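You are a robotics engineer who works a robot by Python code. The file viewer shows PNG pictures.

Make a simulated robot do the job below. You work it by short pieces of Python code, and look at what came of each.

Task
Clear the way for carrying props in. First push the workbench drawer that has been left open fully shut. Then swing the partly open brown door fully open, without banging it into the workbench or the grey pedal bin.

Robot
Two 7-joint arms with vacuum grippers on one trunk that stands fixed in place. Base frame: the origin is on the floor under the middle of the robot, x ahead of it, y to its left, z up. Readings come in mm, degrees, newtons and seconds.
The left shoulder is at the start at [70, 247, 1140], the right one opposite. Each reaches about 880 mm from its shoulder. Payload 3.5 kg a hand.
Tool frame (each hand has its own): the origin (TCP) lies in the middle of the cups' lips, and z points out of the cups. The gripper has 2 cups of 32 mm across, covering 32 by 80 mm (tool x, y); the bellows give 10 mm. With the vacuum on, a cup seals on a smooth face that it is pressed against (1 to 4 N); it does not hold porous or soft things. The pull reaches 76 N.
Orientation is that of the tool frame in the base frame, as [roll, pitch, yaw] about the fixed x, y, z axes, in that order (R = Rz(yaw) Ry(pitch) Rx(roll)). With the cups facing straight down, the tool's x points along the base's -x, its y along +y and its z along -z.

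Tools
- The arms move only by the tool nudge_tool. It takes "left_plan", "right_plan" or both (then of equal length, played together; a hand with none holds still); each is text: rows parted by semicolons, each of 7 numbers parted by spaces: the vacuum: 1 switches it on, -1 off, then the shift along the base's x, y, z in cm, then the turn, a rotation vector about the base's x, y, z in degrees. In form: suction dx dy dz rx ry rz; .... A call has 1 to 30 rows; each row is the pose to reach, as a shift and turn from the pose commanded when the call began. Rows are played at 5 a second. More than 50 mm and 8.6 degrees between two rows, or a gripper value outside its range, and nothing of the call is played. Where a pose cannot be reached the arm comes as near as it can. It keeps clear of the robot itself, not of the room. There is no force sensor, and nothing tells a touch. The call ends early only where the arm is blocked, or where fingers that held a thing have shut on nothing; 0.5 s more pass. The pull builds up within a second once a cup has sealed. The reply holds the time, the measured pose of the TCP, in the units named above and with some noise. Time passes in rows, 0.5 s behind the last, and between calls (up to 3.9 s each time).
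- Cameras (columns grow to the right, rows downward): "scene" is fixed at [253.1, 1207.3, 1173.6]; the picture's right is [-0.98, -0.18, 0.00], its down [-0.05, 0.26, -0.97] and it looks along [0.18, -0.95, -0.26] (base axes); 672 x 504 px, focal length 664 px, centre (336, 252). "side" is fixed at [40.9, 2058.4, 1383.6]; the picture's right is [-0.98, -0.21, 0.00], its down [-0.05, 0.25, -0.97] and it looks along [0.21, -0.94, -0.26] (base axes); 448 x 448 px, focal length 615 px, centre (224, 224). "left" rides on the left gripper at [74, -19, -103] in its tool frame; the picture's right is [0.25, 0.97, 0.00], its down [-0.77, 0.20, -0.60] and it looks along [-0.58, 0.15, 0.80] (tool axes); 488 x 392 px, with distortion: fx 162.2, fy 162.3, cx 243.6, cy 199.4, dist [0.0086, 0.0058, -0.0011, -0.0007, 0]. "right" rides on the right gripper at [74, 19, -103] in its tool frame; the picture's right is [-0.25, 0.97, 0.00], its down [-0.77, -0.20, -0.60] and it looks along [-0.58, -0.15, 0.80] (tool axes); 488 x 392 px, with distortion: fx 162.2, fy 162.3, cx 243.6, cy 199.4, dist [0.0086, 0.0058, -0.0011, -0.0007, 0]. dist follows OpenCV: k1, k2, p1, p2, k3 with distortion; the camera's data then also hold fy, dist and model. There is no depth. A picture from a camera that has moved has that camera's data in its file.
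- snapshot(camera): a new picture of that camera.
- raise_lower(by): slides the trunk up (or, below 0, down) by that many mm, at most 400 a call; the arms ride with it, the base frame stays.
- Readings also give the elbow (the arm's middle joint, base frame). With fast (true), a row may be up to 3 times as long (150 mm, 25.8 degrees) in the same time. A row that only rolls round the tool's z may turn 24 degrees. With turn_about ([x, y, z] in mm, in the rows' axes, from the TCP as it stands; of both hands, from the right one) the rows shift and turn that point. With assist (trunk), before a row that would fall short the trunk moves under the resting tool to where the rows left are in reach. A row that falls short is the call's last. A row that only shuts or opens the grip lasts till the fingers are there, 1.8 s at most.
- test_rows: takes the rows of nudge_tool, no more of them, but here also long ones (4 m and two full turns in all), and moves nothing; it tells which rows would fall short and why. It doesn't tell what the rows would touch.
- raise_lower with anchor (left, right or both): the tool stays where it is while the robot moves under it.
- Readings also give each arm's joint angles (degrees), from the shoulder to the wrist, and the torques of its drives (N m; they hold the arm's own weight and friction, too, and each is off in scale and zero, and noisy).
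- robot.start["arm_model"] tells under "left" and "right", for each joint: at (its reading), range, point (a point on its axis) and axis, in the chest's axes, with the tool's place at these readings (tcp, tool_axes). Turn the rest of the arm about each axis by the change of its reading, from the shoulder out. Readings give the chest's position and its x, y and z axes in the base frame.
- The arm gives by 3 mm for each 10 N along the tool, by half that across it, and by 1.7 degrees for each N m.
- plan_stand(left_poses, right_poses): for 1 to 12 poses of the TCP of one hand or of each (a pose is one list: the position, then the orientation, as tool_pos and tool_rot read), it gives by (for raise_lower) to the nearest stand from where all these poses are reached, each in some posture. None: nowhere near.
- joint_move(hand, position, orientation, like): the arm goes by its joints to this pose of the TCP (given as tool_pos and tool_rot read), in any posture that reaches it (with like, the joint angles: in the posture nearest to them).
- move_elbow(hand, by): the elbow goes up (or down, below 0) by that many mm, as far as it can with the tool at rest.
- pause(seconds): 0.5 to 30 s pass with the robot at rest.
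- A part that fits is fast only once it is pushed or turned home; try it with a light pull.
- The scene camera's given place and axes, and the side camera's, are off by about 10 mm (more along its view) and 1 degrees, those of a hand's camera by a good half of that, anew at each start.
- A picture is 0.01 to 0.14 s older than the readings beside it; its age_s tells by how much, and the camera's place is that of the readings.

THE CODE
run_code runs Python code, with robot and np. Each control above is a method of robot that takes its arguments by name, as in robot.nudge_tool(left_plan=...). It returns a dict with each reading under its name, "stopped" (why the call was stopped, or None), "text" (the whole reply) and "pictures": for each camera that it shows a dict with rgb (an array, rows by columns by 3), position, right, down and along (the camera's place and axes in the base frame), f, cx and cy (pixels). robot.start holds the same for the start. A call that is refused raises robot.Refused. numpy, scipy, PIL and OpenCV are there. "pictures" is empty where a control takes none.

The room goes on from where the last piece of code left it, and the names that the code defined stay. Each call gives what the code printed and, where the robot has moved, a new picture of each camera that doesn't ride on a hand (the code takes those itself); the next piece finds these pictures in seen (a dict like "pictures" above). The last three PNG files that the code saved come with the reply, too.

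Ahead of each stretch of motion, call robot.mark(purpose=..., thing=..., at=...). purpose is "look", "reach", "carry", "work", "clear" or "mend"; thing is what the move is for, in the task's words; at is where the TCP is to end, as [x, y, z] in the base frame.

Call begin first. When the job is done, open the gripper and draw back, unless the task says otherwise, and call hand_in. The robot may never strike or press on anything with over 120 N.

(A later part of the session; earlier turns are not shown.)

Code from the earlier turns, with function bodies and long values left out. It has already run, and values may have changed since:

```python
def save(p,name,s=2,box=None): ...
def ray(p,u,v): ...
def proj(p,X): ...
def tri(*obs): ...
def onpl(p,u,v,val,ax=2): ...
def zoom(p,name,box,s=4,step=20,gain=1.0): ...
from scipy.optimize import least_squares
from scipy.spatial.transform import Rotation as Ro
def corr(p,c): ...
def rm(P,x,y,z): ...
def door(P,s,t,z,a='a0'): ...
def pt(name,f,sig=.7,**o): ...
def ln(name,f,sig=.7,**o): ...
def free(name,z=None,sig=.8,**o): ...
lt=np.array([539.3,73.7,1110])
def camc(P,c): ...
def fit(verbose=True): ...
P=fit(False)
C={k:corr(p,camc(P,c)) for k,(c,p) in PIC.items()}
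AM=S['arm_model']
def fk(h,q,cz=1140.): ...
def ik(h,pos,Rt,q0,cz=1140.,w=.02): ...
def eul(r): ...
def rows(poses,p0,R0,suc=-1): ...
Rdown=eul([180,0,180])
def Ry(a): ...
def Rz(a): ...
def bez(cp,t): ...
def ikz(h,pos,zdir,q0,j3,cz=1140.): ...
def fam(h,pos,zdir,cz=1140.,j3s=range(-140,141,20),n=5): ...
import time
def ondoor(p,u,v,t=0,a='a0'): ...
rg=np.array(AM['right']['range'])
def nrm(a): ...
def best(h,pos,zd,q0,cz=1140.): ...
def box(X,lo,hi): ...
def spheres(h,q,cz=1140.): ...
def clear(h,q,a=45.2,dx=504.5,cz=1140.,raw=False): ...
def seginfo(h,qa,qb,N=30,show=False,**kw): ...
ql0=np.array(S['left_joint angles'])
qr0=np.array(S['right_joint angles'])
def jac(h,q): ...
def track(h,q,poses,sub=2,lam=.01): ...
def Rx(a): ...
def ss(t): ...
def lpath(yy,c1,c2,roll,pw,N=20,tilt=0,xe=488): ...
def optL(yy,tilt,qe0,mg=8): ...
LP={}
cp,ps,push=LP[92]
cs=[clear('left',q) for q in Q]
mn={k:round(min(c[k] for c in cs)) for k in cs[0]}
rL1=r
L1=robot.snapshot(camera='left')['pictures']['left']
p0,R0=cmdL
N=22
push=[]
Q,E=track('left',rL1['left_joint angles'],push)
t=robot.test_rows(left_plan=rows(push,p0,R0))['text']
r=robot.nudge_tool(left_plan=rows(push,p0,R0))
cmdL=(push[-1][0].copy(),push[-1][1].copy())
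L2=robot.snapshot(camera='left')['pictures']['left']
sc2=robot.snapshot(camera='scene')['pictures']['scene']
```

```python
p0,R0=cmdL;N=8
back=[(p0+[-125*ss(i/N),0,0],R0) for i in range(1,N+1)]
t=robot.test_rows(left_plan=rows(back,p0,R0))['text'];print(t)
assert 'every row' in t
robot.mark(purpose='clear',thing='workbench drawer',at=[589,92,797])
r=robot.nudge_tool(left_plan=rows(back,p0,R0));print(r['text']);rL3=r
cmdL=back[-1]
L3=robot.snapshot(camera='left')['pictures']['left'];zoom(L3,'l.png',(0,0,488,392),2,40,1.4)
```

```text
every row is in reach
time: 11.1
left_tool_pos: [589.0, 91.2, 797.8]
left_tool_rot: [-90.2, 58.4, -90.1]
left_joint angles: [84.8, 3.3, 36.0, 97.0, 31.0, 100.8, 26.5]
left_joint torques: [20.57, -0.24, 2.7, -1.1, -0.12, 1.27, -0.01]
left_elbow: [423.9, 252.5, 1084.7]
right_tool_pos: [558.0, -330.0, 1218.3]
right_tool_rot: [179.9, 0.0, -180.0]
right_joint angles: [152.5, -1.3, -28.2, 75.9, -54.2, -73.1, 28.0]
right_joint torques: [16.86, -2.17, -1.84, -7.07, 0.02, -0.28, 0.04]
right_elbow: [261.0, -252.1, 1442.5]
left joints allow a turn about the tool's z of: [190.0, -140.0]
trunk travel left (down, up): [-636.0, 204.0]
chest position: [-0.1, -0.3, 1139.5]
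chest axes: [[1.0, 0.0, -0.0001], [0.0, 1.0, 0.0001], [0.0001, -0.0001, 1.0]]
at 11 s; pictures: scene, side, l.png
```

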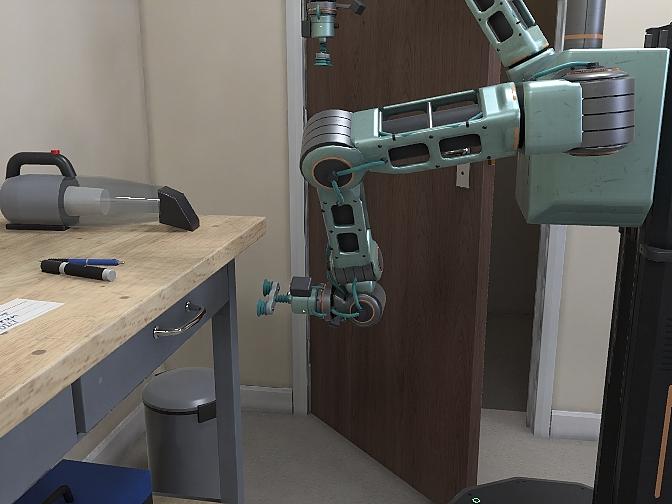

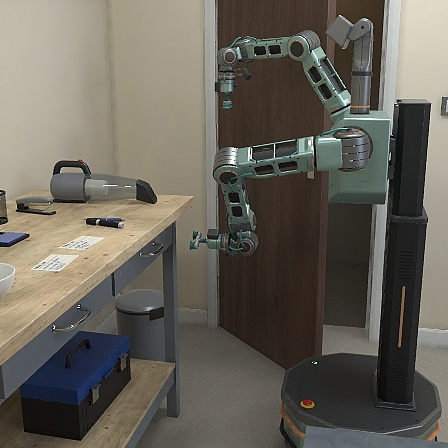

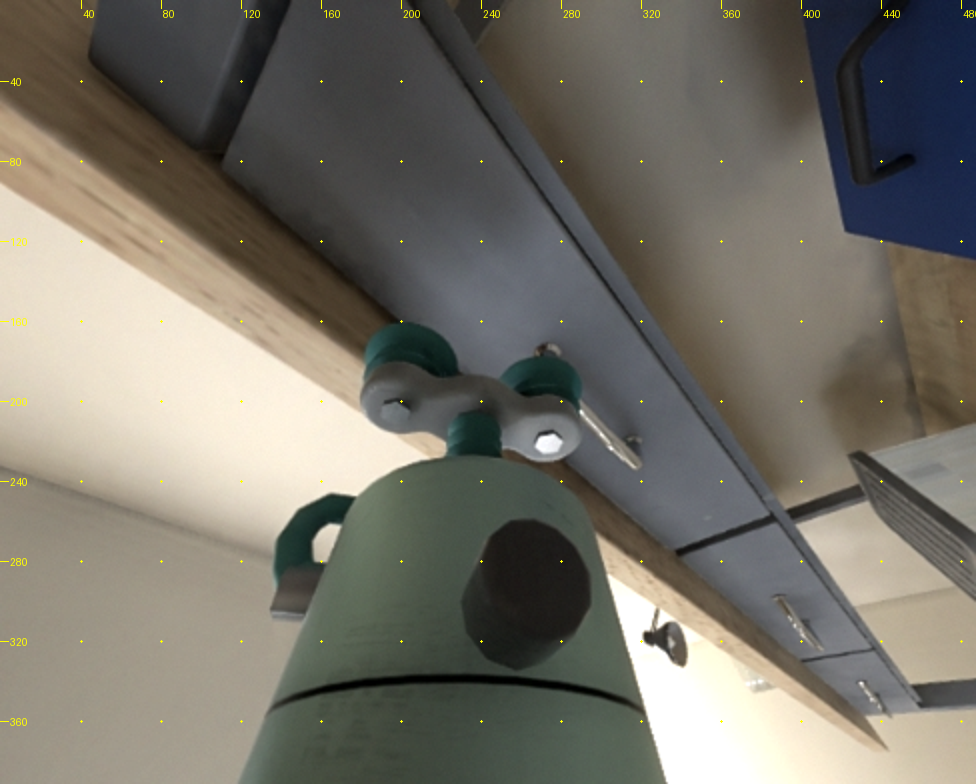

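```python
def vfk(h,Q,cz=1140.):
    m=AM[h];n=len(Q);Rm=np.tile(np.eye(3),(n,1,1));t=np.tile([0.5,0,cz],(n,1));pts=[];axs=[]
    for i in range(7):
        p=np.array(m['point'][i]);a=np.array(m['axis'][i]);a=a/np.linalg.norm(a)
        pts.append(Rm@p+t);axs.append(Rm@a)
        K=np.array([[0,-a[2],a[1]],[a[2],0,-a[0]],[-a[1],a[0],0]]);th=np.radians(Q[:,i]-m['at'][i])[:,None,None]
        Ri=np.eye(3)+np.sin(th)*K+(1-np.cos(th))*(K@K)
        t=t+np.einsum('nij,nj->ni',Rm,p-Ri@p);Rm=Rm@Ri
    return Rm@np.array(m['tcp'])+t,Rm@np.array(m['tool_axes']).T,np.stack(pts,1),np.stack(axs,1)
def vsph(h,Q,cz=1140.):
    p,Rm,J,A=vfk(h,Q,cz);X=[];r=[];g=[]
    u=J[:,2]-J[:,1];u/=np.linalg.norm(u,axis=1)[:,None]
    for d in np.linspace(90,300,8):X.append(J[:,1]+u*d);r.append(50);g.append(0)
    X.append(J[:,3]);r.append(62);g.append(1)
    for t in np.linspace(.2,1,5):X.append(J[:,3]*(1-t)+J[:,4]*t);r.append(48);g.append(1)
    X+=[J[:,5],J[:,6]];r+=[48,44];g+=[1,1];sy=-1 if h=='left' else 1
    for c,rad,grp in (([0,0,-85],36,1),([74,19*sy,-103],24,1),([-38,0,-78],24,1),([0,24,-16],16,2),([0,-24,-16],16,2)):
        X.append(p+Rm@np.array(c,float));r.append(rad);g.append(grp)
    return np.stack(X,1),np.array(r),np.array(g),p,Rm,J,A
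XL,rl_,*_=vsph('left',np.array([rL3['left_joint angles']]));XL=XL[0,8:];rl_=rl_[8:]
def vclear(Q,a=45.2,cz=1140.):
    X,r,g,p,Rm,J,A=vsph('right',Q,cz)
    a=np.radians(np.ones(len(Q))*a)[:,None];dx=X[...,0]-P['Hx'];dy=X[...,1]-P['Hy']
    D=np.stack([-dx*np.cos(a)+dy*np.sin(a),dx*np.sin(a)+dy*np.cos(a),X[...,2]],-1)
    dd=box(D,[0,-40,0],[782,0,2050])-r
    o={'doorU':dd[:,g==0],'door':dd[:,g==1],'doorcup':dd[:,g==2]}
    o['lever']=box(D,[590,-107,1005],[730,67,1035])-r
    o['bench']=box(X,[648,-150,0],[1300,1300,1020])-r
    o['wall']=X[...,1]+940-r
    o['chest']=(box(X,[-50,-160,cz-195],[135,160,cz+90])-r)[:,g>0]
    o['chestU']=(box(X,[-50,-160,cz-195],[135,160,cz+90])-r)[:,g==0]
    o['col']=box(X,[-200,-155,0],[-55,155,1280])-r
    o['base']=np.maximum(np.hypot(X[...,0],X[...,1])-350,X[...,2]-270)-r
    o['left']=(np.linalg.norm(X[:,:,None]-XL,axis=-1)-rl_).min(-1)-r
    return o,p,Rm,J,A
NEED=dict(doorU=50,door=60,doorcup=45,lever=60,bench=60,wall=60,chest=50,chestU=20,col=50,base=60,left=70)
def devs(ps):
    d=ps[-1]-ps[0];t=np.clip((ps-ps[0])@d/(d@d),0,1);return np.linalg.norm(ps-ps[0]-t[:,None]*d,axis=1),min(ps[0,2],ps[-1,2])-ps[:,2]
def endres(p,Rm,gap=25):
    H=door(P,0,0,0);e=door(P,1,0,0)-H;n=door(P,0,1,0)-H;s_=(p-H)@e
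    return np.r_[3*((p-H)@n+40+gap),600*(Rm[:,2]-n),min(s_-500,0),max(s_-700,0),min(p[2]-650,0),max(p[2]-930,0)]
def optR(vias,M=12,nf=60):
    K=len(vias)
    def path(x):
        W=np.r_[[qr0],x.reshape(K,7)];return W,np.concatenate([[qr0]]+[W[k]+(W[k+1]-W[k])*np.linspace(1/M,1,M)[:,None] for k in range(K)])
    def r(x):
        W,Q=path(x);c,p,Rm,J,A=vclear(Q);o=[]
        for k,v in c.items():
            need=np.ones((len(Q),1))*NEED[k]
            if k=='doorcup':need[-3:,0]=[40,32,20]
            o.append(np.minimum(v-need,0).ravel()*(.6 if k=='doorU' else 1))
        for k in range(K):
            d,s=devs(p[k*M:(k+1)*M+1]);o+=[np.maximum(d-165,0),np.maximum(s-30,0)]
        o+=[endres(p[-1],Rm[-1]),5*np.minimum(np.minimum(W-rg[:,0],rg[:,1]-W)-np.r_[[8]*K,15][:,None],0).ravel(),.4*np.diff(Q,axis=0).ravel(),.12*np.diff(p,axis=0).ravel()]
        return np.concatenate(o)
    s=least_squares(r,np.ravel(vias).astype(float),max_nfev=nf);W,Q=path(s.x);c,p,Rm,J,A=vclear(Q)
    print('cost',round(s.cost),'len',round(np.linalg.norm(np.diff(p,axis=0),axis=1).sum()),{k:round(v.min()) for k,v in c.items()})
    for k in range(K):
        d,s_=devs(p[k*M:(k+1)*M+1]);print('  ',W[k+1],p[(k+1)*M],Rm[(k+1)*M][:,2],round(d.max()),round(s_.max()))
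    return W
t0=time.time()
Wa=optR([[10,0,70,90,-40,0,28],[-20,80,120,80,-60,-40,28],[85,114,40,89,-52,-70,28]])
Wb=optR([[30,0,30,90,0,60,28],[-10,80,100,80,-60,-20,28],[85,114,40,89,-52,-70,28]])
Wc=optR([[-20,10,90,80,-60,0,28],[85,114,40,89,-52,-70,28]])
Wd=optR([[60,-5,0,120,0,60,28],[-10,10,70,80,-50,30,28],[0,90,100,80,-60,-30,28],[85,114,40,89,-52,-70,28]])
print(time.time()-t0)
```

```text
cost 3264 len 1815 {'doorU': 37, 'door': 39, 'doorcup': 25, 'lever': 53, 'bench': 27, 'wall': 168, 'chest': 91, 'chestU': 35, 'col': 40, 'base': 259, 'left': 63}
   [  7.9  14.   72.8  87.1 -76.9 -69.7  88.6] [148.7  42.2 844.5] [0.2 0.4 0.9] 177 36
   [-38.3  70.9 128.6  66.3  -1.6 -86.2  54.2] [  15.2 -473.8  651.8] [ 0.2  1.  -0.2] 115 33
   [ 92.  126.9  33.2 101.5 -19.8 -71.7  59.8] [ 196.8 -501.5  852.7] [ 0.7  0.7 -0. ] 69 0
cost 2315 len 2334 {'doorU': 37, 'door': 48, 'doorcup': 25, 'lever': 53, 'bench': 58, 'wall': 152, 'chest': 122, 'chestU': 16, 'col': 48, 'base': 210, 'left': 131}
   [ 58.  -14.  -25.2  67.  -76.1 -14.4  55.9] [220.7 -47.3 565.8] [-0.6  0.7 -0.4] 171 0
   [-57.1  55.9 139.1  29.9 -76.4 -83.3  80. ] [-103.2 -606.7  676.2] [ 0.3  0.7 -0.7] 166 33
   [ 75.1 124.   39.9 107.4 -43.5 -68.6 129.6] [ 195.7 -500.6  909.1] [ 0.7  0.7 -0. ] 154 18
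cost 18414 len 1444 {'doorU': 15, 'door': 17, 'doorcup': 13, 'lever': 37, 'bench': 40, 'wall': 274, 'chest': 40, 'chestU': 35, 'col': 22, 'base': 401, 'left': 41}
   [-43.   25.9 138.7 112.5   7.4 -66.6 -11.9] [139.1 -53.6 843.9] [0.6 0.5 0.7] 192 41
   [  23.5  113.4   42.1  125.4  -76.4  -63.1 -157.7] [ 116.6 -412.4  946. ] [ 0.7  0.7 -0.1] 57 13
cost 989 len 1771 {'doorU': 38, 'door': 59, 'doorcup': 25, 'lever': 59, 'bench': 60, 'wall': 228, 'chest': 131, 'chestU': 35, 'col': 49, 'base': 222, 'left': 70}
   [ 89.7   5.3  -0.7  81.  -75.4 -51.6   5.6] [373.  -89.1 784.8] [-0.7  0.7 -0.3] 80 0
   [  2.   10.8  84.2  56.7 -43.8 -63.5   6.1] [158.6  90.4 624.6] [0.2 0.9 0.4] 66 0
   [-23.3  80.8  82.3  95.  -50.1 -62.3  33.3] [ -26.6 -370.3  725.5] [ 0.3  0.9 -0.2] 74 29
   [ 91.5 122.8  26.7  99.4 -34.1 -70.9  54.9] [ 197.1 -501.7  844.6] [ 0.7  0.7 -0. ] 33 0
7.698019504547119
at 11 s; pictures: none, as the robot has not moved
```

```python
from scipy.interpolate import BSpline
def basis(K,ts):
    kn=np.r_[[0]*3,np.linspace(0,1,K-2),[1]*3];return BSpline(kn,np.eye(K),3)(ts)
def nullv(Q):
    p,Rm,J,A=vfk('right',Q);Jm=np.concatenate([np.cross(A,p[:,None]-J)/1000,A*.3],-1).transpose(0,2,1)
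    n=np.stack([(-1)**i*np.linalg.det(np.delete(Jm,i,2)) for i in range(7)],1);m=np.linalg.norm(n,axis=1)
    return n/m[:,None],m
def optS(W,q0,K=10,N=50,wn=4,nf=80,mg=12,Cinit=None):
    ts=np.linspace(0,1,N);B=basis(K,ts)
    if Cinit is None:
        d=np.r_[0,np.cumsum(np.linalg.norm(np.diff(W,axis=0),axis=1))];d/=d[-1]
        Qi=np.stack([np.interp(ts,d,W[:,j]) for j in range(7)],1);Cinit=np.linalg.lstsq(B,Qi,rcond=None)[0]
    def r(x):
        Cc=np.r_[[q0],x.reshape(-1,7)];Q=B@Cc;c,p,Rm,J,A=vclear(Q);o=[]
        for k,v in c.items():
            need=np.ones((len(Q),1))*NEED[k]
            if k=='doorcup':need[-4:,0]=[42,36,28,20]
            o.append(np.minimum(v-need,0).min(1)*(.8 if k=='doorU' else 1.3))
        dQ=np.diff(Q,axis=0);n,m=nullv((Q[1:]+Q[:-1])/2)
        o+=[endres(p[-1],Rm[-1]),4*np.minimum(np.minimum(Q-rg[:,0],rg[:,1]-Q)-mg,0).ravel(),.4*dQ.ravel(),.14*np.diff(p,axis=0).ravel(),.3*np.diff(p,2,axis=0).ravel(),20*np.diff(Rm,axis=0).ravel(),wn*(n*dQ).sum(1)]
        return np.concatenate(o)
    s=least_squares(r,Cinit[1:].ravel(),max_nfev=nf);Cc=np.r_[[q0],s.x.reshape(-1,7)];Q=B@Cc;c,p,Rm,J,A=vclear(Q)
    n,m=nullv((Q[1:]+Q[:-1])/2)
    print('cost',round(s.cost),'len',round(np.linalg.norm(np.diff(p,axis=0),axis=1).sum()),'null',round(np.abs((n*np.diff(Q,axis=0)).sum(1)).sum(),1),'manip',round(m.min()*1e3,2),{k:round(v.min()) for k,v in c.items()})
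    return Cc,Q,p,Rm
t0=time.time();sol=[]
for W in (Wd,Wa,Wb,Wc):
    Cc,*_=optS(W,qr0,wn=.7,nf=30);o=optS(W,qr0,Cinit=Cc,nf=60);sol.append(o);print(o[1][-1],o[2][-1],time.time()-t0)
```

```text
cost 1208 len 1533 null 38.7 manip 0.02 {'doorU': 37, 'door': 59, 'doorcup': 25, 'lever': 57, 'bench': 66, 'wall': 242, 'chest': 126, 'chestU': 35, 'col': 50, 'base': 232, 'left': 70}
cost 1150 len 1424 null 5.6 manip 0.01 {'doorU': 37, 'door': 59, 'doorcup': 25, 'lever': 58, 'bench': 80, 'wall': 255, 'chest': 126, 'chestU': 35, 'col': 50, 'base': 290, 'left': 70}
[ 80.2 116.1  26.4 100.7 -58.5 -66.7  50.4] [ 197.1 -501.8  872.8] 13.674538135528564
cost 1264 len 1458 null 63.1 manip 0.02 {'doorU': 37, 'door': 59, 'doorcup': 25, 'lever': 59, 'bench': 70, 'wall': 235, 'chest': 127, 'chestU': 35, 'col': 50, 'base': 254, 'left': 70}
cost 1155 len 1420 null 4.0 manip 0.02 {'doorU': 37, 'door': 59, 'doorcup': 25, 'lever': 59, 'bench': 78, 'wall': 251, 'chest': 127, 'chestU': 35, 'col': 50, 'base': 287, 'left': 70}
[ 84.  125.   35.9 104.4 -32.9 -70.2  77.2] [ 197.2 -501.8  880.6] 24.58184313774109
cost 1233 len 1548 null 35.7 manip 0.0 {'doorU': 37, 'door': 59, 'doorcup': 25, 'lever': 57, 'bench': 73, 'wall': 239, 'chest': 129, 'chestU': 32, 'col': 51, 'base': 230, 'left': 68}
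cost 1141 len 1414 null 4.3 manip 0.0 {'doorU': 38, 'door': 59, 'doorcup': 25, 'lever': 58, 'bench': 94, 'wall': 254, 'chest': 107, 'chestU': 35, 'col': 50, 'base': 309, 'left': 70}
[ 66.2 112.7  33.2 103.  -71.6 -63.1 121.1] [ 197.1 -501.7  902.6] 36.3456015586853
cost 1562 len 1421 null 99.9 manip 0.23 {'doorU': 37, 'door': 59, 'doorcup': 25, 'lever': 58, 'bench': 80, 'wall': 252, 'chest': 127, 'chestU': 35, 'col': 50, 'base': 281, 'left': 70}
cost 1164 len 1398 null 6.6 manip 0.01 {'doorU': 37, 'door': 59, 'doorcup': 25, 'lever': 57, 'bench': 80, 'wall': 256, 'chest': 117, 'chestU': 35, 'col': 50, 'base': 295, 'left': 70}
[ 67.5 115.1  34.9 104.2 -66.6 -64.4   6.2] [ 197.1 -501.7  906.1] 46.73989820480347
at 11 s; pictures: none, as the robot has not moved
```

```python
def torows(Cc,dp=42,da=7.5,dq=9):
    K=len(Cc);ts=np.linspace(0,1,800);Q=basis(K,ts)@Cc;p,Rm,_,_=vfk('right',Q)
    a=np.degrees(Ro.from_matrix(Rm[1:]@Rm[:-1].transpose(0,2,1)).magnitude())
    c=np.r_[0,np.cumsum(np.max([np.linalg.norm(np.diff(p,axis=0),axis=1)/dp,a/da,np.abs(np.diff(Q,axis=0)).max(1)/dq],0))]
    n=int(np.ceil(c[-1]));Qs=basis(K,np.interp(np.linspace(0,c[-1],n+1)[1:],c,ts))@Cc;p,Rm,_,_=vfk('right',Qs)
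    return Qs,list(zip(p,Rm))
for k,(Cc,Q,p,Rm) in enumerate(sol):
    Qs,ps=torows(Cc);print(k,len(ps))
    Qt,E=track('right',qr0,ps);c=vclear(Qt)[0];n,m=nullv(Qs)
    if k in(0,1):
      for i in range(0,len(ps),2):print(i,ps[i][0],ps[i][1][:,2],Qs[i],round(np.abs(Qt[i]-Qs[i]).max(),1),round(m[i]*1e3,2),round(c['doorU'][i].min()),round(c['door'][i].min()))
    print(Qt[-1],E.max().round(1),{k:round(v.min()) for k,v in c.items()})
```

```text
0 43
0 [ 539.5 -308.8 1187.3] [-0.1  0.1 -1. ] [151.7  -0.5 -25.1  80.2 -55.9 -74.   28.8] 0.1 1.31 103 100
2 [ 504.7 -266.9 1124.2] [-0.3  0.2 -0.9] [147.7   1.6 -19.1  87.6 -58.8 -74.5  29.3] 0.1 1.2 95 103
4 [ 467.7 -225.  1063.7] [-0.5  0.3 -0.8] [141.1   3.9 -13.   93.3 -61.2 -74.1  29.3] 0.0 1.11 88 116
6 [ 427.6 -184.3 1008.4] [-0.7  0.3 -0.7] [132.    6.   -6.3  96.8 -63.3 -73.7  29.9] 0.1 1.04 84 136
8 [ 384.6 -145.7  958.7] [-0.8  0.4 -0.4] [120.2   7.7   1.3  97.8 -65.3 -74.4  31.7] 0.4 0.98 82 157
10 [ 338.6 -108.4  913. ] [-0.9  0.4 -0.2] [106.1   8.7   9.9  96.3 -66.9 -76.2  34.4] 0.7 0.93 81 175
12 [287.9 -69.4 870.3] [-0.9  0.3  0. ] [ 89.6   9.   19.8  92.5 -67.9 -78.8  36.9] 0.6 0.88 82 181
14 [234.5 -27.5 833.9] [-0.9  0.3  0.3] [ 71.7   8.4  30.6  86.8 -67.9 -81.9  37.9] 0.2 0.86 82 170
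16 [182.9  14.  808.1] [-0.8  0.3  0.5] [ 53.8   7.4  41.7  80.3 -66.7 -85.   37. ] 0.3 0.88 82 140
18 [138.5  46.7 792.3] [-0.7  0.4  0.7] [ 36.4   6.9  53.3  74.4 -64.6 -88.1  35.1] 0.3 0.92 75 94
20 [108.3  57.6 782.3] [-0.5  0.4  0.8] [ 20.8   8.4  65.2  71.4 -61.5 -91.2  33.5] 0.0 0.98 58 65
22 [ 96.4  28.5 775.6] [-0.2  0.5  0.9] [  6.9  14.4  78.7  74.  -56.9 -94.6  33.3] 0.0 1.01 62 60
24 [ 94.5 -52.2 776.1] [-0.   0.5  0.9] [ -4.8  26.5  91.9  83.1 -52.8 -97.1  34.5] 0.5 0.9 69 62
26 [  78.7 -133.3  786. ] [0.1 0.6 0.8] [-13.9  39.2  99.5  91.4 -52.7 -97.6  35. ] 0.4 0.68 85 93
28 [  51.8 -209.8  805.2] [0.1 0.7 0.7] [-22.2  53.2 102.6  98.2 -55.6 -96.6  34.5] 0.2 0.43 83 112
30 [  37.3 -285.2  835.4] [0.1 0.8 0.6] [-23.4  70.2  98.  103.7 -59.8 -94.7  34.1] 0.6 0.2 62 97
32 [  52.3 -351.9  864. ] [0.  0.9 0.4] [ -8.6  86.1  82.3 106.4 -61.6 -93.2  35.2] 2.5 0.04 40 74
34 [  67.9 -395.3  884. ] [0.1 1.  0.2] [  9.2  96.1  67.2 106.9 -61.3 -91.7  37.1] 14.2 0.06 37 71
36 [  79.5 -425.7  896.1] [0.2 1.  0.1] [ 27.1 103.9  53.7 106.6 -60.6 -89.3  39.5] 23.4 0.15 45 88
38 [  98.8 -449.9  895.4] [ 0.3  0.9 -0. ] [ 45.  110.4  42.2 105.6 -59.8 -84.1  42.8] 24.2 0.26 62 99
40 [ 143.7 -478.6  884.1] [ 0.6  0.8 -0.1] [ 62.3 114.6  34.3 103.5 -59.3 -74.7  47.2] 24.7 0.41 74 94
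42 [ 197.1 -501.8  872.8] [ 0.7  0.7 -0. ] [ 80.2 116.1  26.4 100.7 -58.5 -66.7  50.4] 25.5 0.53 79 74
[ 73.7 104.9  17.9  96.4 -84.  -58.8  61.1] 16.5 {'doorU': 37, 'door': 60, 'doorcup': 25, 'lever': 58, 'bench': 82, 'wall': 255, 'chest': 126, 'chestU': 36, 'col': 48, 'base': 290, 'left': 68}
1 43
0 [ 538.9 -308.6 1187.5] [-0.1  0.1 -1. ] [151.6  -0.8 -25.1  80.2 -55.5 -74.5  29.4] 0.1 1.31 105 102
2 [ 502.8 -265.7 1125. ] [-0.3  0.1 -0.9] [148.    0.3 -19.1  87.9 -57.4 -75.5  31.4] 0.1 1.2 100 109
4 [ 464.2 -222.6 1064.1] [-0.5  0.2 -0.8] [141.9   1.7 -12.9  94.  -58.8 -75.1  33. ] 0.1 1.13 96 124
6 [ 421.6 -179.7 1005.9] [-0.7  0.3 -0.7] [132.8   3.3  -6.1  98.  -60.  -74.4  35. ] 0.1 1.08 92 146
8 [ 376.4 -138.9  951.2] [-0.8  0.3 -0.5] [120.5   4.9   1.7  98.9 -61.1 -74.6  38. ] 0.4 1.04 89 170
10 [ 329.5 -100.6  900.7] [-0.9  0.3 -0.2] [105.4   6.4  10.5  96.6 -62.  -76.4  41.9] 0.6 1.01 87 187
12 [277.9 -61.9 854.4] [-1.   0.3  0. ] [ 87.9   7.4  20.7  91.8 -62.2 -79.4  45.7] 0.6 0.99 86 189
14 [225.  -23.  818.5] [-0.9  0.3  0.3] [ 69.9   7.8  31.7  85.7 -61.  -83.3  48.3] 0.2 0.99 83 171
16 [173.7  15.8 795.6] [-0.8  0.3  0.5] [ 51.9   7.5  43.8  79.3 -58.  -87.8  48.9] 0.3 1.03 80 134
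18 [130.3  45.8 784. ] [-0.7  0.3  0.7] [ 34.3   7.5  56.7  73.9 -53.6 -92.4  48.4] 0.3 1.12 72 87
20 [101.9  53.2 778.2] [-0.5  0.4  0.8] [ 18.8   9.1  69.3  71.5 -48.5 -96.1  47.8] 0.1 1.19 56 62
22 [ 89.3  23.  776.3] [-0.2  0.4  0.9] [  5.5  15.2  81.9  75.2 -43.  -98.3  48.6] 0.0 1.21 64 61
24 [ 84.8 -56.6 783.2] [0.  0.4 0.9] [ -6.   28.2  93.3  85.9 -39.1 -98.1  51.1] 0.3 1.02 71 64
26 [  66.2 -137.3  795.7] [0.1 0.5 0.8] [-15.4  42.   99.8  95.  -39.4 -97.   52. ] 0.2 0.74 85 100
28 [  38.6 -214.3  814.5] [0.2 0.7 0.7] [-23.4  56.8 102.2 101.4 -42.1 -95.9  51.5] 0.0 0.46 80 112
30 [  28.3 -291.   839.4] [0.1 0.8 0.6] [-21.9  74.1  96.2 105.7 -44.4 -94.6  51.1] 0.3 0.2 56 77
32 [  45.7 -352.8  858. ] [0.  0.9 0.4] [ -5.4  87.9  81.1 107.1 -42.9 -93.5  52.6] 4.0 0.03 38 60
34 [  62.7 -394.5  871.9] [0.1 1.  0.2] [ 12.6  97.1  67.4 107.1 -40.3 -92.3  54.9] 10.4 0.1 41 73
36 [  76.9 -424.9  880.8] [0.1 1.  0.1] [ 30.6 104.8  55.3 106.6 -37.5 -90.3  58.1] 9.0 0.22 59 88
38 [  98.1 -449.5  882.3] [ 0.3  1.  -0. ] [ 48.6 112.4  45.9 105.9 -34.8 -86.5  63.1] 8.5 0.37 83 98
40 [ 141.7 -477.7  880.7] [ 0.5  0.9 -0.1] [ 66.5 119.9  40.7 105.  -33.1 -79.3  70.6] 8.1 0.58 107 94
42 [ 197.2 -501.8  880.6] [ 0.7  0.7 -0. ] [ 84.  125.   35.9 104.4 -32.9 -70.2  77.2] 7.8 0.78 121 74
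[ 82.1 122.7  33.8 103.8 -40.7 -69.4  81.1] 0.9 {'doorU': 37, 'door': 59, 'doorcup': 25, 'lever': 59, 'bench': 77, 'wall': 252, 'chest': 127, 'chestU': 35, 'col': 48, 'base': 288, 'left': 69}
2 43
[ 58.2 106.9  33.1 100.9 -84.  -58.8 125.4] 25.8 {'doorU': 37, 'door': 60, 'doorcup': 25, 'lever': 58, 'bench': 95, 'wall': 255, 'chest': 106, 'chestU': 35, 'col': 48, 'base': 309, 'left': 69}
3 43
[ 57.1 107.5  34.5 101.5 -83.6 -59.   12.2] 18.6 {'doorU': 37, 'door': 60, 'doorcup': 25, 'lever': 57, 'bench': 79, 'wall': 255, 'chest': 117, 'chestU': 38, 'col': 48, 'base': 295, 'left': 69}
at 11 s; pictures: none, as the robot has not moved
```

```python
def optS2(Cinit,q0,N=50,wn=4,nf=60,mg=13,wr=70,mm=.25,wp=.14):
    K=len(Cinit);ts=np.linspace(0,1,N);B=basis(K,ts)
    def r(x):
        Cc=np.r_[[q0],x.reshape(-1,7)];Q=B@Cc;c,p,Rm,J,A=vclear(Q);o=[]
        for k,v in c.items():
            need=np.ones((len(Q),1))*NEED[k]
            if k=='doorcup':need[-4:,0]=[42,36,28,20]
            o.append(np.minimum(v-need,0).min(1)*(.8 if k=='doorU' else 1.3))
        dQ=np.diff(Q,axis=0);n,m=nullv((Q[1:]+Q[:-1])/2)
        o+=[endres(p[-1],Rm[-1]),4*np.minimum(np.minimum(Q-rg[:,0],rg[:,1]-Q)-mg,0).ravel(),.4*dQ.ravel(),wp*np.diff(p,axis=0).ravel(),.3*np.diff(p,2,axis=0).ravel(),wr*np.diff(Rm,axis=0).ravel(),wn*(n*dQ).sum(1),150*np.minimum(m*1e3-mm,0),[max(abs(Q[-1,4])-45,0)]]
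        return np.concatenate(o)
    s=least_squares(r,Cinit[1:].ravel(),max_nfev=nf);Cc=np.r_[[q0],s.x.reshape(-1,7)];Q=B@Cc;c,p,Rm,J,A=vclear(Q)
    n,m=nullv((Q[1:]+Q[:-1])/2);a=np.degrees(Ro.from_matrix(Rm[1:]@Rm[:-1].transpose(0,2,1)).magnitude()).sum()
    print('cost',round(s.cost),'len',round(np.linalg.norm(np.diff(p,axis=0),axis=1).sum()),'turn',round(a),'null',round(np.abs((n*np.diff(Q,axis=0)).sum(1)).sum(),1),'manip',round(m.min()*1e3,2),{k:round(v.min()) for k,v in c.items()})
    return Cc,Q,p,Rm
def cinit(W,K=10,N=50):
    W=np.array(W,float);ts=np.linspace(0,1,N);d=np.r_[0,np.cumsum(np.linalg.norm(np.diff(W,axis=0),axis=1))];d/=d[-1]
    return np.linalg.lstsq(basis(K,ts),np.stack([np.interp(ts,d,W[:,j]) for j in range(7)],1),rcond=None)[0]
sol2=[]
for C0 in (sol[1][0],cinit([qr0,[90,0,0,110,-30,20,28],[5,10,50,85,-30,50,28],[-10,60,70,90,-30,0,28],[10,95,50,90,-40,-40,28],[85,120,35,95,-40,-70,28]])):
    o=optS2(C0,qr0,wn=.7,nf=30);o=optS2(o[0],qr0,nf=70);sol2.append(o)
    Qs,ps=torows(o[0]);Qt,E=track('right',qr0,ps);c=vclear(Qt)[0];n,m=nullv(Qs);print(len(ps))
    for i in list(range(0,len(ps),3))+[len(ps)-1]:print(i,ps[i][0],ps[i][1][:,2],Qs[i],round(np.abs(Qt[i]-Qs[i]).max(),1),round(m[i]*1e3,2),round(c['doorU'][i].min()),round(c['door'][i].min()))
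```

```text
cost 2224 len 1874 turn 154 null 96.2 manip 0.25 {'doorU': 38, 'door': 60, 'doorcup': 25, 'lever': 55, 'bench': 60, 'wall': 245, 'chest': 128, 'chestU': 35, 'col': 84, 'base': 129, 'left': 129}
cost 2606 len 2070 turn 142 null 18.4 manip 0.23 {'doorU': 35, 'door': 59, 'doorcup': 25, 'lever': 53, 'bench': 60, 'wall': 158, 'chest': 127, 'chestU': 33, 'col': 94, 'base': 80, 'left': 192}
56
0 [ 565.7 -321.2 1178.8] [-0.  0. -1.] [149.   -1.8 -28.1  77.8 -53.7 -69.3  27.4] 0.1 1.46 108 112
3 [ 583.  -297.2 1056.8] [-0.1  0.1 -1. ] [137.1  -1.4 -26.3  80.8 -51.9 -58.2  25.4] 0.1 1.69 106 147
6 [ 587.9 -272.4  933.9] [-0.2  0.3 -1. ] [123.5   0.6 -22.6  79.4 -50.  -48.9  23.5] 0.2 1.87 100 174
9 [ 581.5 -242.6  812.1] [-0.2  0.4 -0.9] [108.    3.2 -17.   72.5 -48.3 -43.   22.7] 0.3 1.93 95 189
12 [ 561.7 -204.8  694.1] [-0.3  0.4 -0.9] [ 90.3   5.5  -9.5  59.3 -47.1 -41.6  23.4] 0.1 1.75 90 187
15 [ 518.6 -163.4  584. ] [-0.3  0.5 -0.8] [ 70.6   7.1   0.7  42.1 -45.6 -43.6  23.1] 0.1 1.28 85 162
18 [ 443.7 -130.3  489.6] [-0.3  0.6 -0.7] [ 50.1   7.8  14.6  25.4 -41.8 -47.1  16.8] 0.6 0.73 79 114
21 [ 341.6 -108.   420.8] [-0.3  0.7 -0.6] [ 32.8   7.3  31.3  16.5 -35.1 -49.7   1.3] 0.6 0.5 71 72
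24 [222.9 -99.9 382.2] [-0.2  0.8 -0.5] [ 18.5   8.   48.7  14.4 -29.  -52.5 -17. ] 0.5 0.43 62 66
27 [ 105.  -135.2  381.5] [-0.1  0.9 -0.4] [  5.5  13.5  65.2  16.7 -28.9 -59.  -29. ] 1.1 0.5 72 60
30 [  24.  -222.9  417.3] [-0.   0.9 -0.3] [ -4.1  25.2  74.9  24.1 -36.2 -66.5 -29.4] 1.9 0.69 72 74
33 [ -31.3 -315.4  480.9] [-0.   0.9 -0.3] [-11.   40.3  78.4  37.4 -44.6 -69.5 -27.2] 4.6 0.83 78 93
36 [ -54.5 -396.2  572.7] [ 0.1  0.9 -0.3] [-15.8  58.2  78.6  55.6 -51.9 -68.7 -24.8] 8.4 0.72 68 123
39 [ -16.  -458.9  672.5] [ 0.1  0.9 -0.4] [-16.2  76.7  79.4  73.1 -56.7 -68.6 -18.4] 8.3 0.42 47 135
42 [  67.  -502.6  755.6] [ 0.2  0.9 -0.4] [-10.3  91.4  82.9  83.1 -57.7 -73.   -6.1] 10.4 0.24 37 132
45 [ 152.4 -537.3  840.7] [ 0.2  0.9 -0.4] [  3.6 103.   85.4  87.6 -56.1 -79.9  10.2] 8.7 0.28 44 108
48 [ 197.5 -562.9  904.2] [ 0.3  0.9 -0.3] [ 29.8 109.7  76.1  88.6 -53.3 -83.5  24.1] 8.5 0.37 71 102
51 [ 213.7 -565.   900.9] [ 0.5  0.9 -0.2] [ 56.8 111.   57.2  89.  -51.4 -80.   28.1] 8.5 0.43 92 101
54 [ 241.6 -557.   885.3] [ 0.6  0.8 -0.1] [ 83.7 113.6  37.5  90.2 -49.5 -73.4  29.5] 8.0 0.54 106 81
55 [ 251.5 -556.6  887. ] [ 0.7  0.7 -0. ] [ 92.4 116.7  32.6  91.4 -48.5 -70.6  30.6] 7.5 0.63 113 74
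cost 3107 len 1983 turn 193 null 203.9 manip 0.58 {'doorU': 37, 'door': 58, 'doorcup': 25, 'lever': 54, 'bench': 111, 'wall': 240, 'chest': 130, 'chestU': 28, 'col': 52, 'base': 91, 'left': 211}
cost 3281 len 1990 turn 153 null 24.2 manip 0.24 {'doorU': 33, 'door': 59, 'doorcup': 25, 'lever': 50, 'bench': 177, 'wall': 155, 'chest': 50, 'chestU': 19, 'col': 49, 'base': 299, 'left': 174}
58
0 [ 554.3 -328.6 1177.5] [ 0.  0. -1.] [150.9  -4.5 -32.1  83.  -53.1 -64.4  24.7] 0.9 1.55 118 122
3 [ 537.3 -326.  1054.5] [ 0.1  0.1 -1. ] [143.6  -8.6 -37.1 100.4 -50.  -40.7  14. ] 0.8 1.83 126 159
6 [ 504.5 -310.7  935.8] [ 0.1  0.2 -1. ] [133.9  -7.8 -35.4 112.9 -47.2 -19.1   4.1] 0.8 1.75 121 159
9 [ 454.7 -283.1  825.4] [ 0.2  0.3 -1. ] [121.5  -5.9 -29.8 121.7 -44.5   3.4  -2.9] 1.3 1.44 116 146
12 [ 391.6 -249.1  727.9] [ 0.2  0.2 -0.9] [105.7  -6.4 -22.3 126.7 -41.6  29.6  -4.5] 0.9 0.98 115 136
15 [ 313.1 -199.1  654.2] [ 0.3  0.2 -0.9] [ 88.   -8.9 -13.  127.5 -38.5  56.1  -2.4] 0.6 0.45 118 121
18 [ 220.4 -127.2  615. ] [ 0.4  0.2 -0.9] [ 70.6  -9.9  -0.8 125.1 -35.4  77.2  -3.1] 2.8 0.26 121 145
21 [135.7 -37.5 610.4] [ 0.4  0.3 -0.9] [ 53.7  -5.4  18.3 120.3 -31.8  89.  -15.2] 3.7 0.57 112 181
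24 [114.3  47.2 629.7] [ 0.3  0.2 -0.9] [ 36.7   3.5  44.9 115.7 -28.6  90.9 -39.9] 3.4 0.74 87 106
27 [133.4  90.6 660.8] [ 0.2  0.3 -0.9] [ 19.3   9.   71.6 116.1 -27.6  90.8 -64. ] 4.3 0.73 54 60
30 [149.   37.3 639.9] [ 0.1  0.3 -0.9] [ -1.6  21.4  95.  120.6 -27.   77.8 -80.9] 3.6 0.37 64 56
33 [117.2 -71.  593.1] [ 0.2  0.4 -0.9] [-10.   41.1  97.  121.5 -24.8  51.8 -77.8] 6.0 0.69 56 56
36 [  77.2 -180.   584.8] [ 0.2  0.5 -0.8] [-13.5  59.9  94.4 119.9 -22.9  25.2 -69.7] 6.4 1.2 53 88
39 [  55.6 -293.7  610.1] [ 0.2  0.6 -0.8] [-14.3  77.   91.9 115.7 -22.   -1.5 -59.2] 5.5 1.35 44 86
42 [  75.6 -405.2  658.8] [ 0.2  0.7 -0.7] [-12.5  90.6  91.6 108.3 -22.7 -26.8 -47.4] 4.1 1.17 37 65
45 [ 126.  -497.6  724.3] [ 0.2  0.7 -0.6] [ -7.1 100.1  92.5  99.4 -25.3 -48.3 -35. ] 2.5 0.85 35 95
48 [ 181.9 -566.9  810.4] [ 0.3  0.8 -0.6] [  5.4 106.9  90.3  90.9 -30.4 -66.2 -20.8] 0.6 0.61 42 108
51 [ 210.1 -582.1  879.6] [ 0.4  0.8 -0.4] [ 31.4 111.3  75.7  90.  -38.8 -73.9  -5.4] 2.3 0.56 70 109
54 [ 224.8 -560.8  900.2] [ 0.6  0.8 -0.2] [ 58.  114.   56.9  94.2 -45.1 -72.1   3.9] 2.8 0.57 94 93
57 [ 240.6 -545.6  904.3] [ 0.7  0.7 -0. ] [ 84.7 118.4  38.3  96.4 -48.3 -69.4   9.3] 4.1 0.64 110 74
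57 [ 240.6 -545.6  904.3] [ 0.7  0.7 -0. ] [ 84.7 118.4  38.3  96.4 -48.3 -69.4   9.3] 4.1 0.64 110 74
at 11 s; pictures: none, as the robot has not moved
```

```python
sol3=[]
for wr,wp in ((28,.17),(42,.17)):
    o=optS2(sol[1][0],qr0,nf=90,wr=wr,wp=wp,mm=.22,wn=5);sol3.append(o)
    Qs,ps=torows(o[0]);Qt,E=track('right',qr0,ps);c=vclear(Qt)[0];n,m=nullv(Qs);print(len(ps))
    for i in list(range(0,len(ps),3))+[len(ps)-1]:print(i,ps[i][0],ps[i][1][:,2],Qs[i],round(np.abs(Qt[i]-Qs[i]).max(),1),round(m[i]*1e3,2),round(c['doorU'][i].min()),round(c['door'][i].min()))
    pe,Re=ps[-1];Hh=np.array([P['Hx'],P['Hy'],0]);pc=pe+nrm(45.2)*33
    an=np.linspace(0,52,27);arc=[(Hh+Rz(-a)@(pc-Hh),Rz(-a)@Re) for a in an]
    Qa,E=track('right',Qt[-1],arc);c=vclear(Qa,45.2+an+.7)[0];print(Qa[::5],E.max(),{k:round(v.min()) for k,v in c.items()});print('toolx',Re[:,0])
```

```text
cost 2028 len 1612 turn 290 null 2.9 manip 0.12 {'doorU': 37, 'door': 59, 'doorcup': 25, 'lever': 57, 'bench': 60, 'wall': 225, 'chest': 124, 'chestU': 35, 'col': 50, 'base': 170, 'left': 70}
46
0 [ 542.1 -312.2 1184.5] [-0.1  0.  -1. ] [150.8  -0.8 -24.9  79.3 -54.3 -75.5  30.4] 0.0 1.32 105 104
3 [ 495.4 -259.8 1081.8] [-0.4  0.1 -0.9] [142.5   1.2 -16.1  88.2 -54.1 -78.   35.8] 0.0 1.21 98 123
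6 [ 442.5 -205.9  982.9] [-0.7  0.2 -0.7] [129.3   3.7  -6.7  93.1 -53.1 -77.9  40.8] 0.0 1.17 92 153
9 [ 383.8 -148.9  889.1] [-0.9  0.3 -0.4] [110.    6.7   6.   90.9 -50.8 -80.4  47.8] 0.1 1.18 86 180
12 [322.3 -87.8 799.8] [-1.   0.3 -0.1] [ 85.7   8.5  21.6  81.1 -46.1 -85.9  54. ] 0.2 1.27 83 183
15 [256.3 -24.8 717. ] [-0.9  0.3  0.2] [ 59.3   7.6  38.8  65.2 -38.  -93.   55.1] 0.6 1.43 82 152
18 [180.6  13.5 653.7] [-0.7  0.5  0.5] [ 34.    6.4  56.2  49.2 -28.3 -99.3  52.2] 0.6 1.39 76 92
21 [114.    1.5 620.2] [-0.4  0.7  0.6] [  15.5    9.5   71.3   43.   -21.5 -102.1   49.8] 0.4 1.3 59 64
24 [ 69.  -63.7 610.6] [-0.1  0.8  0.6] [   0.1   20.3   87.7   49.1  -16.8 -101.3   49.9] 0.3 1.38 65 60
27 [  34.4 -180.4  623.3] [0.2 0.8 0.5] [ -15.9   35.4  106.    59.3  -10.  -101.5   52. ] 0.7 1.33 97 102
30 [  18.2 -298.   656.9] [0.3 0.9 0.4] [ -24.9   51.3  115.1   67.3   -4.  -101.9   55.4] 0.9 1.05 91 76
33 [  54.3 -396.9  721.3] [0.1 1.  0.2] [-17.5  74.4 106.8  80.5  -5.2 -96.   61.9] 0.8 0.44 52 60
36 [  85.1 -468.6  817.1] [ 0.   1.  -0.1] [  2.6 100.   87.   96.2 -12.  -86.2  70.8] 3.2 0.25 38 78
39 [  94.4 -491.8  893.6] [ 0.3  0.9 -0.3] [ 29.1 120.4  66.1 108.  -19.3 -77.8  82.9] 4.3 0.63 80 115
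42 [ 138.2 -497.9  906.7] [ 0.5  0.8 -0.2] [ 55.8 125.8  54.6 108.5 -22.3 -76.1  97.5] 4.7 0.72 114 110
45 [ 197.2 -501.9  905.8] [ 0.7  0.7 -0. ] [ 82.1 129.3  43.5 108.  -24.4 -70.6 107.5] 4.8 0.84 129 74
45 [ 197.2 -501.9  905.8] [ 0.7  0.7 -0. ] [ 82.1 129.3  43.5 108.  -24.4 -70.6 107.5] 4.8 0.84 129 74
[[ 79.2 125.3  42.6 112.1 -28.8 -64.4 107.5]
 [ 85.9 117.1  35.1 127.8 -30.3 -34.1  99.8]
 [132.4 102.9  -8.9 132.6 -40.4  -3.4  94.3]
 [170.  129.1 -22.3 125.9 -18.9  17.7  84.7]
 [170.  147.  -17.4 114.4 -10.1  27.9  69.8]
 [170.  147.  -21.1 105.5 -17.4  35.7  61.5]] 431.3988040628659 {'doorU': 126, 'door': 50, 'doorcup': 0, 'lever': 48, 'bench': 150, 'wall': 279, 'chest': 192, 'chestU': 86, 'col': 130, 'base': 380, 'left': 257}
toolx [ 0.5 -0.5  0.7]
cost 2447 len 1753 turn 238 null 5.1 manip 0.11 {'doorU': 37, 'door': 59, 'doorcup': 25, 'lever': 56, 'bench': 60, 'wall': 219, 'chest': 125, 'chestU': 35, 'col': 55, 'base': 139, 'left': 146}
47
0 [ 550.5 -317.1 1179.8] [-0.1  0.  -1. ] [149.6  -1.1 -26.1  78.5 -54.  -73.8  29.5] 0.0 1.36 106 108
3 [ 526.1 -281.7 1062.9] [-0.3  0.1 -0.9] [139.1  -0.2 -21.2  84.7 -53.2 -71.8  32. ] 0.0 1.38 102 137
6 [ 493.5 -245.7  948.2] [-0.5  0.2 -0.8] [125.6   1.4 -15.7  86.5 -52.  -68.8  34.1] 0.0 1.45 98 169
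9 [ 454.1 -204.6  837.4] [-0.7  0.3 -0.6] [108.1   4.   -6.8  80.7 -50.2 -70.4  37.9] 0.1 1.49 93 190
12 [ 406.4 -159.6  731.5] [-0.8  0.3 -0.5] [ 87.3   6.6   5.7  67.9 -46.6 -76.9  42. ] 0.3 1.46 88 187
15 [ 343.4 -115.8  633.5] [-0.9  0.4 -0.3] [ 64.4   7.8  20.8  50.6 -39.5 -85.3  42.2] 0.4 1.36 82 155
18 [253.8 -82.2 554.9] [-0.8  0.5 -0. ] [ 41.    6.8  37.6  32.5 -28.4 -92.9  35.8] 1.0 1.02 78 100
21 [143.1 -88.4 512.3] [-0.6  0.8  0.2] [ 20.1   7.9  55.4  20.1 -18.4 -98.8  26.5] 0.5 0.57 61 67
24 [  48.4 -149.   511.2] [-0.3  0.9  0.3] [   4.3   17.1   73.8   22.5  -16.1 -101.9   20.5] 0.7 0.62 62 61
27 [ -27.7 -239.7  546.5] [0.  1.  0.3] [ -11.7   32.6   92.5   36.3  -15.1 -101.4   19.2] 1.5 0.98 89 91
30 [ -46.4 -342.6  608.8] [0.1 1.  0.1] [-22.6  51.2 103.3  53.9 -13.  -98.3  21.4] 2.1 1.01 87 132
33 [   2.2 -423.6  688.8] [0. 1. 0.] [-18.   72.8  98.8  72.6 -13.9 -93.2  26.5] 2.4 0.51 55 131
36 [  48.7 -476.3  791. ] [ 0.   1.  -0.1] [ -1.2  95.3  83.8  90.3 -17.1 -87.4  34. ] 6.2 0.14 36 122
39 [  70.2 -489.1  881.4] [ 0.2  0.9 -0.3] [ 25.1 115.8  64.6 104.6 -20.4 -82.2  45.1] 7.6 0.53 67 129
42 [ 105.8 -491.4  898.6] [ 0.5  0.9 -0.2] [ 51.8 124.1  52.7 107.  -20.7 -80.5  58.2] 8.2 0.66 108 126
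45 [ 174.7 -504.8  887.7] [ 0.6  0.8 -0.1] [ 78.5 126.4  44.  104.2 -19.5 -76.   70. ] 7.7 0.8 123 92
46 [ 197.1 -501.8  881.3] [ 0.7  0.7 -0. ] [ 87.1 128.6  39.5 105.2 -19.8 -71.2  72. ] 7.7 0.89 127 74
[[ 84.2 124.   37.3 109.1 -27.2 -64.9  73.8]
 [ 93.7 117.1  27.2 124.6 -28.7 -35.2  66.8]
 [135.3 113.9  -5.4 129.4 -28.4  -6.5  60.4]
 [170.  133.  -20.7 122.7 -17.1  13.9  51.4]
 [170.  147.  -18.8 111.2 -11.8  23.9  38.4]
 [170.  147.  -21.9 102.4 -18.1  31.8  31. ]] 426.27265221637145 {'doorU': 124, 'door': 50, 'doorcup': 0, 'lever': 44, 'bench': 148, 'wall': 279, 'chest': 196, 'chestU': 86, 'col': 130, 'base': 366, 'left': 262}
toolx [ 0.2 -0.2  1. ]
at 11 s; pictures: none, as the robot has not moved
```

```python
Hh=np.array([P['Hx'],P['Hy'],0])
def vtrack_arc(Q0,amax=52,n=26,lam=.01,adv=33):
    Q=np.array(Q0,float);p0,R0,_,_=vfk('right',Q);pc=p0+nrm(45.2)*adv;out=[];err=[];man=[]
    for a in np.linspace(0,amax,n+1):
        pt_=Hh+(pc-Hh)@Rz(-a).T;Rt=Rz(-a)@R0
        for k,f in enumerate((.5,1,1)):
            p,Rm,J,A=vfk('right',Q);Jm=np.concatenate([np.cross(A,p[:,None]-J)/1000,A*.3],-1).transpose(0,2,1)
            e=np.c_[(pt_-p)/1000,.3*Ro.from_matrix(Rt@Rm.transpose(0,2,1)).as_rotvec()]
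            JJ=Jm@Jm.transpose(0,2,1)
            dq=(Jm.transpose(0,2,1)@np.linalg.solve(JJ+lam**2*np.eye(6),f*e[...,None]))[...,0]
            Q=np.clip(Q+np.degrees(dq),rg[:,0],rg[:,1])
        out.append(Q.copy());err.append(np.linalg.norm(e,axis=1)*1000);man.append(np.sqrt(np.abs(np.linalg.det(JJ)))*1e3)
    return np.stack(out,1),np.stack(err,1),np.stack(man,1)
cand=[]
for s_ in (440,480,520,560,600,650,700):
  for z_ in (650,700,750,800,850,900,950):
    pos=door(P,s_,-65,z_);found=[]
    for j3 in (-20,0,15,30,45,60):
      for j5 in (-65,-20,30):
        q,e=ikz('right',pos,nrm(45.2),[125-j3,115,j3,80,j5,-75,0],j3)
        if e<.5 and not any(np.abs(q-o).max()<3 for o in found):found.append(q);cand.append((s_,z_,q))
Qa,E,M=vtrack_arc([c[2] for c in cand]);mg=np.minimum(Qa-rg[:,0],rg[:,1]-Qa)[:,:,:6].min((1,2));stp=np.abs(np.diff(Qa,axis=1)).max((1,2))
print(len(cand))
for i in np.argsort(-mg)[:40]:print(cand[i][:2],cand[i][2][:6],'->',Qa[i,-1],round(mg[i],1),round(E[i].max(),1),round(M[i].min(),2),round(stp[i],1))
```

```text
78
(520, 950) [104.4 113.7  45.   79.6 -31.2 -76.7] -> [ 87.2  50.5  53.8  77.6 -33.6  36.7   8.4] 35.4 0.6 0.63 5.6
(480, 950) [121.8 108.8  30.   66.9 -42.8 -80.6] -> [ 83.9  54.4  59.1  75.2 -32.6  30.5  -6.1] 34.5 0.8 0.35 8.2
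(560, 950) [ 91.2 114.   45.   85.7 -51.4 -71.7] -> [ 76.3  49.9  72.8  79.5 -31.7  37.1 -12.8] 28.3 1.1 0.53 5.8
(440, 950) [144.5 106.9  15.   55.2 -36.6 -86.8] -> [ 89.8  54.4  47.1  71.3 -34.7  28.2   3.1] 27.5 1.2 0.17 10.5
(560, 900) [105.7 113.4  30.   80.3 -48.5 -74.2] -> [ 80.6  43.6  53.7  72.5 -38.6  40.2   4. ] 25.8 0.9 0.48 6.2
(600, 900) [ 93.1 112.2  30.   86.2 -62.3 -68.9] -> [ 74.2  42.   66.   73.5 -38.1  40.5  -8.3] 21.4 1.5 0.4 6.7
(520, 900) [125.4 110.3  15.   67.4 -59.4 -77.9] -> [ 79.9  47.   54.5  70.8 -38.5  35.4  -9.5] 16.4 1.6 0.18 12.4
(520, 950) [107.9 107.6  30.   71.7 -67.5 -73.4] -> [ 72.3  53.6  79.3  78.1 -29.8  31.3 -31.9] 12.4 3.0 0.24 16.1
(650, 900) [ 73.5 107.3  30.   92.3 -80.5 -60.7] -> [ 67.4  37.8  78.2  73.2 -38.3  41.2 -18.3] 9.1 1.4 0.37 6.3
(560, 900) [110.9 107.5  15.   73.3 -75.5 -69.5] -> [ 73.5  45.8  67.1  72.7 -37.5  36.1 -23.5] 5.5 2.9 0.17 18.0
(650, 850) [ 98.2 112.6  15.   88.2 -64.  -67.8] -> [ 73.8  31.4  55.2  64.8 -40.9  46.6   9.5] 4.2 1.1 0.15 7.0
(700, 850) [ 87.5 112.2  15.   95.9 -66.7 -65.2] -> [ 70.9  26.9  61.2  63.1 -40.5  48.   12. ] 0.1 1.1 0.19 7.3
(480, 850) [152.3 113.6   0.   52.7 -36.3 -88. ] -> [170.  147.   -3.3  85.2  -0.4  13.2 -59.2] 0.0 344.9 0.62 6.4
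(480, 900) [136.7 110.5  15.   61.3 -38.1 -83.7] -> [170.  145.   -2.5  91.7   1.6  20.2 -60.2] 0.0 349.7 0.27 7.5
(480, 950) [116.8 111.4  45.   71.8  -3.1 -80.7] -> [170.  141.1  -2.   97.3   4.7  26.7 -31.8] 0.0 359.7 0.5 8.8
(480, 900) [129.2 111.1  30.   65.8  -0.2 -83. ] -> [170.  145.2  -2.3  91.7   1.7  20.2 -29.7] 0.0 349.6 0.7 5.2
(520, 900) [138.3 109.3   0.   59.6 -79.1 -77.4] -> [ 88.8  42.1  35.6  70.5 -39.8  41.8 -14.6] 0.0 8.2 0.25 10.3
(520, 850) [131.5 114.2  15.   66.7 -28.5 -81.9] -> [170.  147.   -6.3  87.9  -3.3  16.3 -50.7] 0.0 350.7 0.68 5.7
(520, 850) [143.  114.2   0.   59.  -57.8 -83.1] -> [170.  147.   -6.4  87.9  -3.3  16.3 -75.9] 0.0 350.7 0.49 7.9
(520, 800) [146.8 116.7   0.   56.9 -27.9 -86.2] -> [170.  147.   -8.5  81.   -5.5   9.2 -48.1] 0.0 354.4 0.77 5.8
(480, 950) [134.4 107.4  15.   60.  -64.5 -81.3] -> [100.5  44.4  24.6  74.4 -37.4  40.2  -3.7] 0.0 106.5 0.0 42.0
(560, 750) [144.6 119.6   0.   58.9  -7.5 -85.7] -> [170.  147.  -13.9  76.1 -10.4   5.3 -26.5] 0.0 374.3 0.94 5.3
(520, 900) [117.2 113.2  30.   73.9 -30.8 -78.8] -> [170.  147.   -4.1  94.4  -0.5  23.5 -54.4] 0.0 355.7 0.26 11.9
(560, 750) [168.4 113.9 -20.   42.1  62.8 -95.9] -> [170.  147.  -13.9  76.1 -10.4   5.2  37.9] 0.0 374.2 0.34 23.0
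(560, 850) [130.9 112.2   0.   66.6 -69.3 -75.7] -> [170.  147.  -10.1  90.3  -6.9  19.3 -80.9] 0.0 360.1 0.37 7.8
(560, 800) [130.4 118.1  15.   69.6  -8.3 -81.5] -> [170.  147.  -12.1  83.4  -8.9  12.1 -30.7] 0.0 363.0 0.91 5.2
(560, 800) [137.6 117.3   0.   64.  -45.4 -81.8] -> [170.  147.  -12.2  83.5  -9.   12.2 -60.4] 0.0 363.1 0.69 6.5
(560, 850) [117.8 118.3  30.   78.1  -6.8 -78.5] -> [170.  147.  -10.   90.3  -6.8  19.3 -33.3] 0.0 360.1 0.89 5.2
(560, 850) [121.4 114.5  15.   73.6 -45.2 -77.4] -> [170.  147.  -10.1  90.3  -6.9  19.3 -61.5] 0.0 360.1 0.45 6.4
(480, 900) [152.4 111.9   0.   52.2 -63.3 -87.3] -> [170.  145.   -2.6  91.7   1.5  20.2 -84. ] 0.0 349.7 0.37 9.7
(440, 950) [162.4 109.    0.   46.5 -58.2 -91.8] -> [170.  136.   -1.8  93.4   6.2  21.8 -78.2] 0.0 351.2 0.22 13.7
(440, 900) [159.3 109.9   0.   48.1 -33.1 -90.4] -> [170.  140.2  -2.2  88.    3.2  15.9 -55.2] 0.0 344.2 0.49 6.4
(600, 750) [165.1 114.2 -20.   45.2  81.3 -96.9] -> [170.  147.  -17.4  78.4 -13.7   8.   57.2] 0.0 386.1 0.33 30.3
(560, 950) [110.6 123.8  60.   88.7  29.5 -73.9] -> [170.  147.   -5.3 102.9  -0.4  34.3 -17.4] 0.0 379.4 0.95 5.5
(560, 900) [109.2 120.4  45.   84.9   1.9 -76.4] -> [170.  147.   -7.8  96.8  -4.1  26.6 -31.3] 0.0 365.5 0.89 6.0
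(600, 750) [135.8 121.    0.   66.4 -26.5 -82.1] -> [170.  147.  -17.4  78.4 -13.8   8.  -40.1] 0.0 386.1 0.93 5.6
(600, 800) [128.1 123.   30.   74.   42.7 -77.6] -> [170.  147.  -15.7  85.6 -12.4  14.9   7.4] 0.0 375.8 0.92 6.0
(600, 850) [117.8 109.1   0.   74.3 -77.1 -68.2] -> [170.  147.  -13.9  92.5 -10.6  22.1 -80.8] 0.0 373.6 0.13 9.7
(600, 800) [128.1 116.6   0.   71.3 -54.3 -76.9] -> [170.  147.  -15.8  85.6 -12.4  14.9 -64. ] 0.0 375.8 0.63 6.6
(600, 800) [142.5 115.4 -20.   60.4 -84.  -73.9] -> [170.  147.  -15.8  85.6 -12.4  15.  -89. ] 0.0 376.4 0.43 7.6
at 11 s; pictures: none, as the robot has not moved
```

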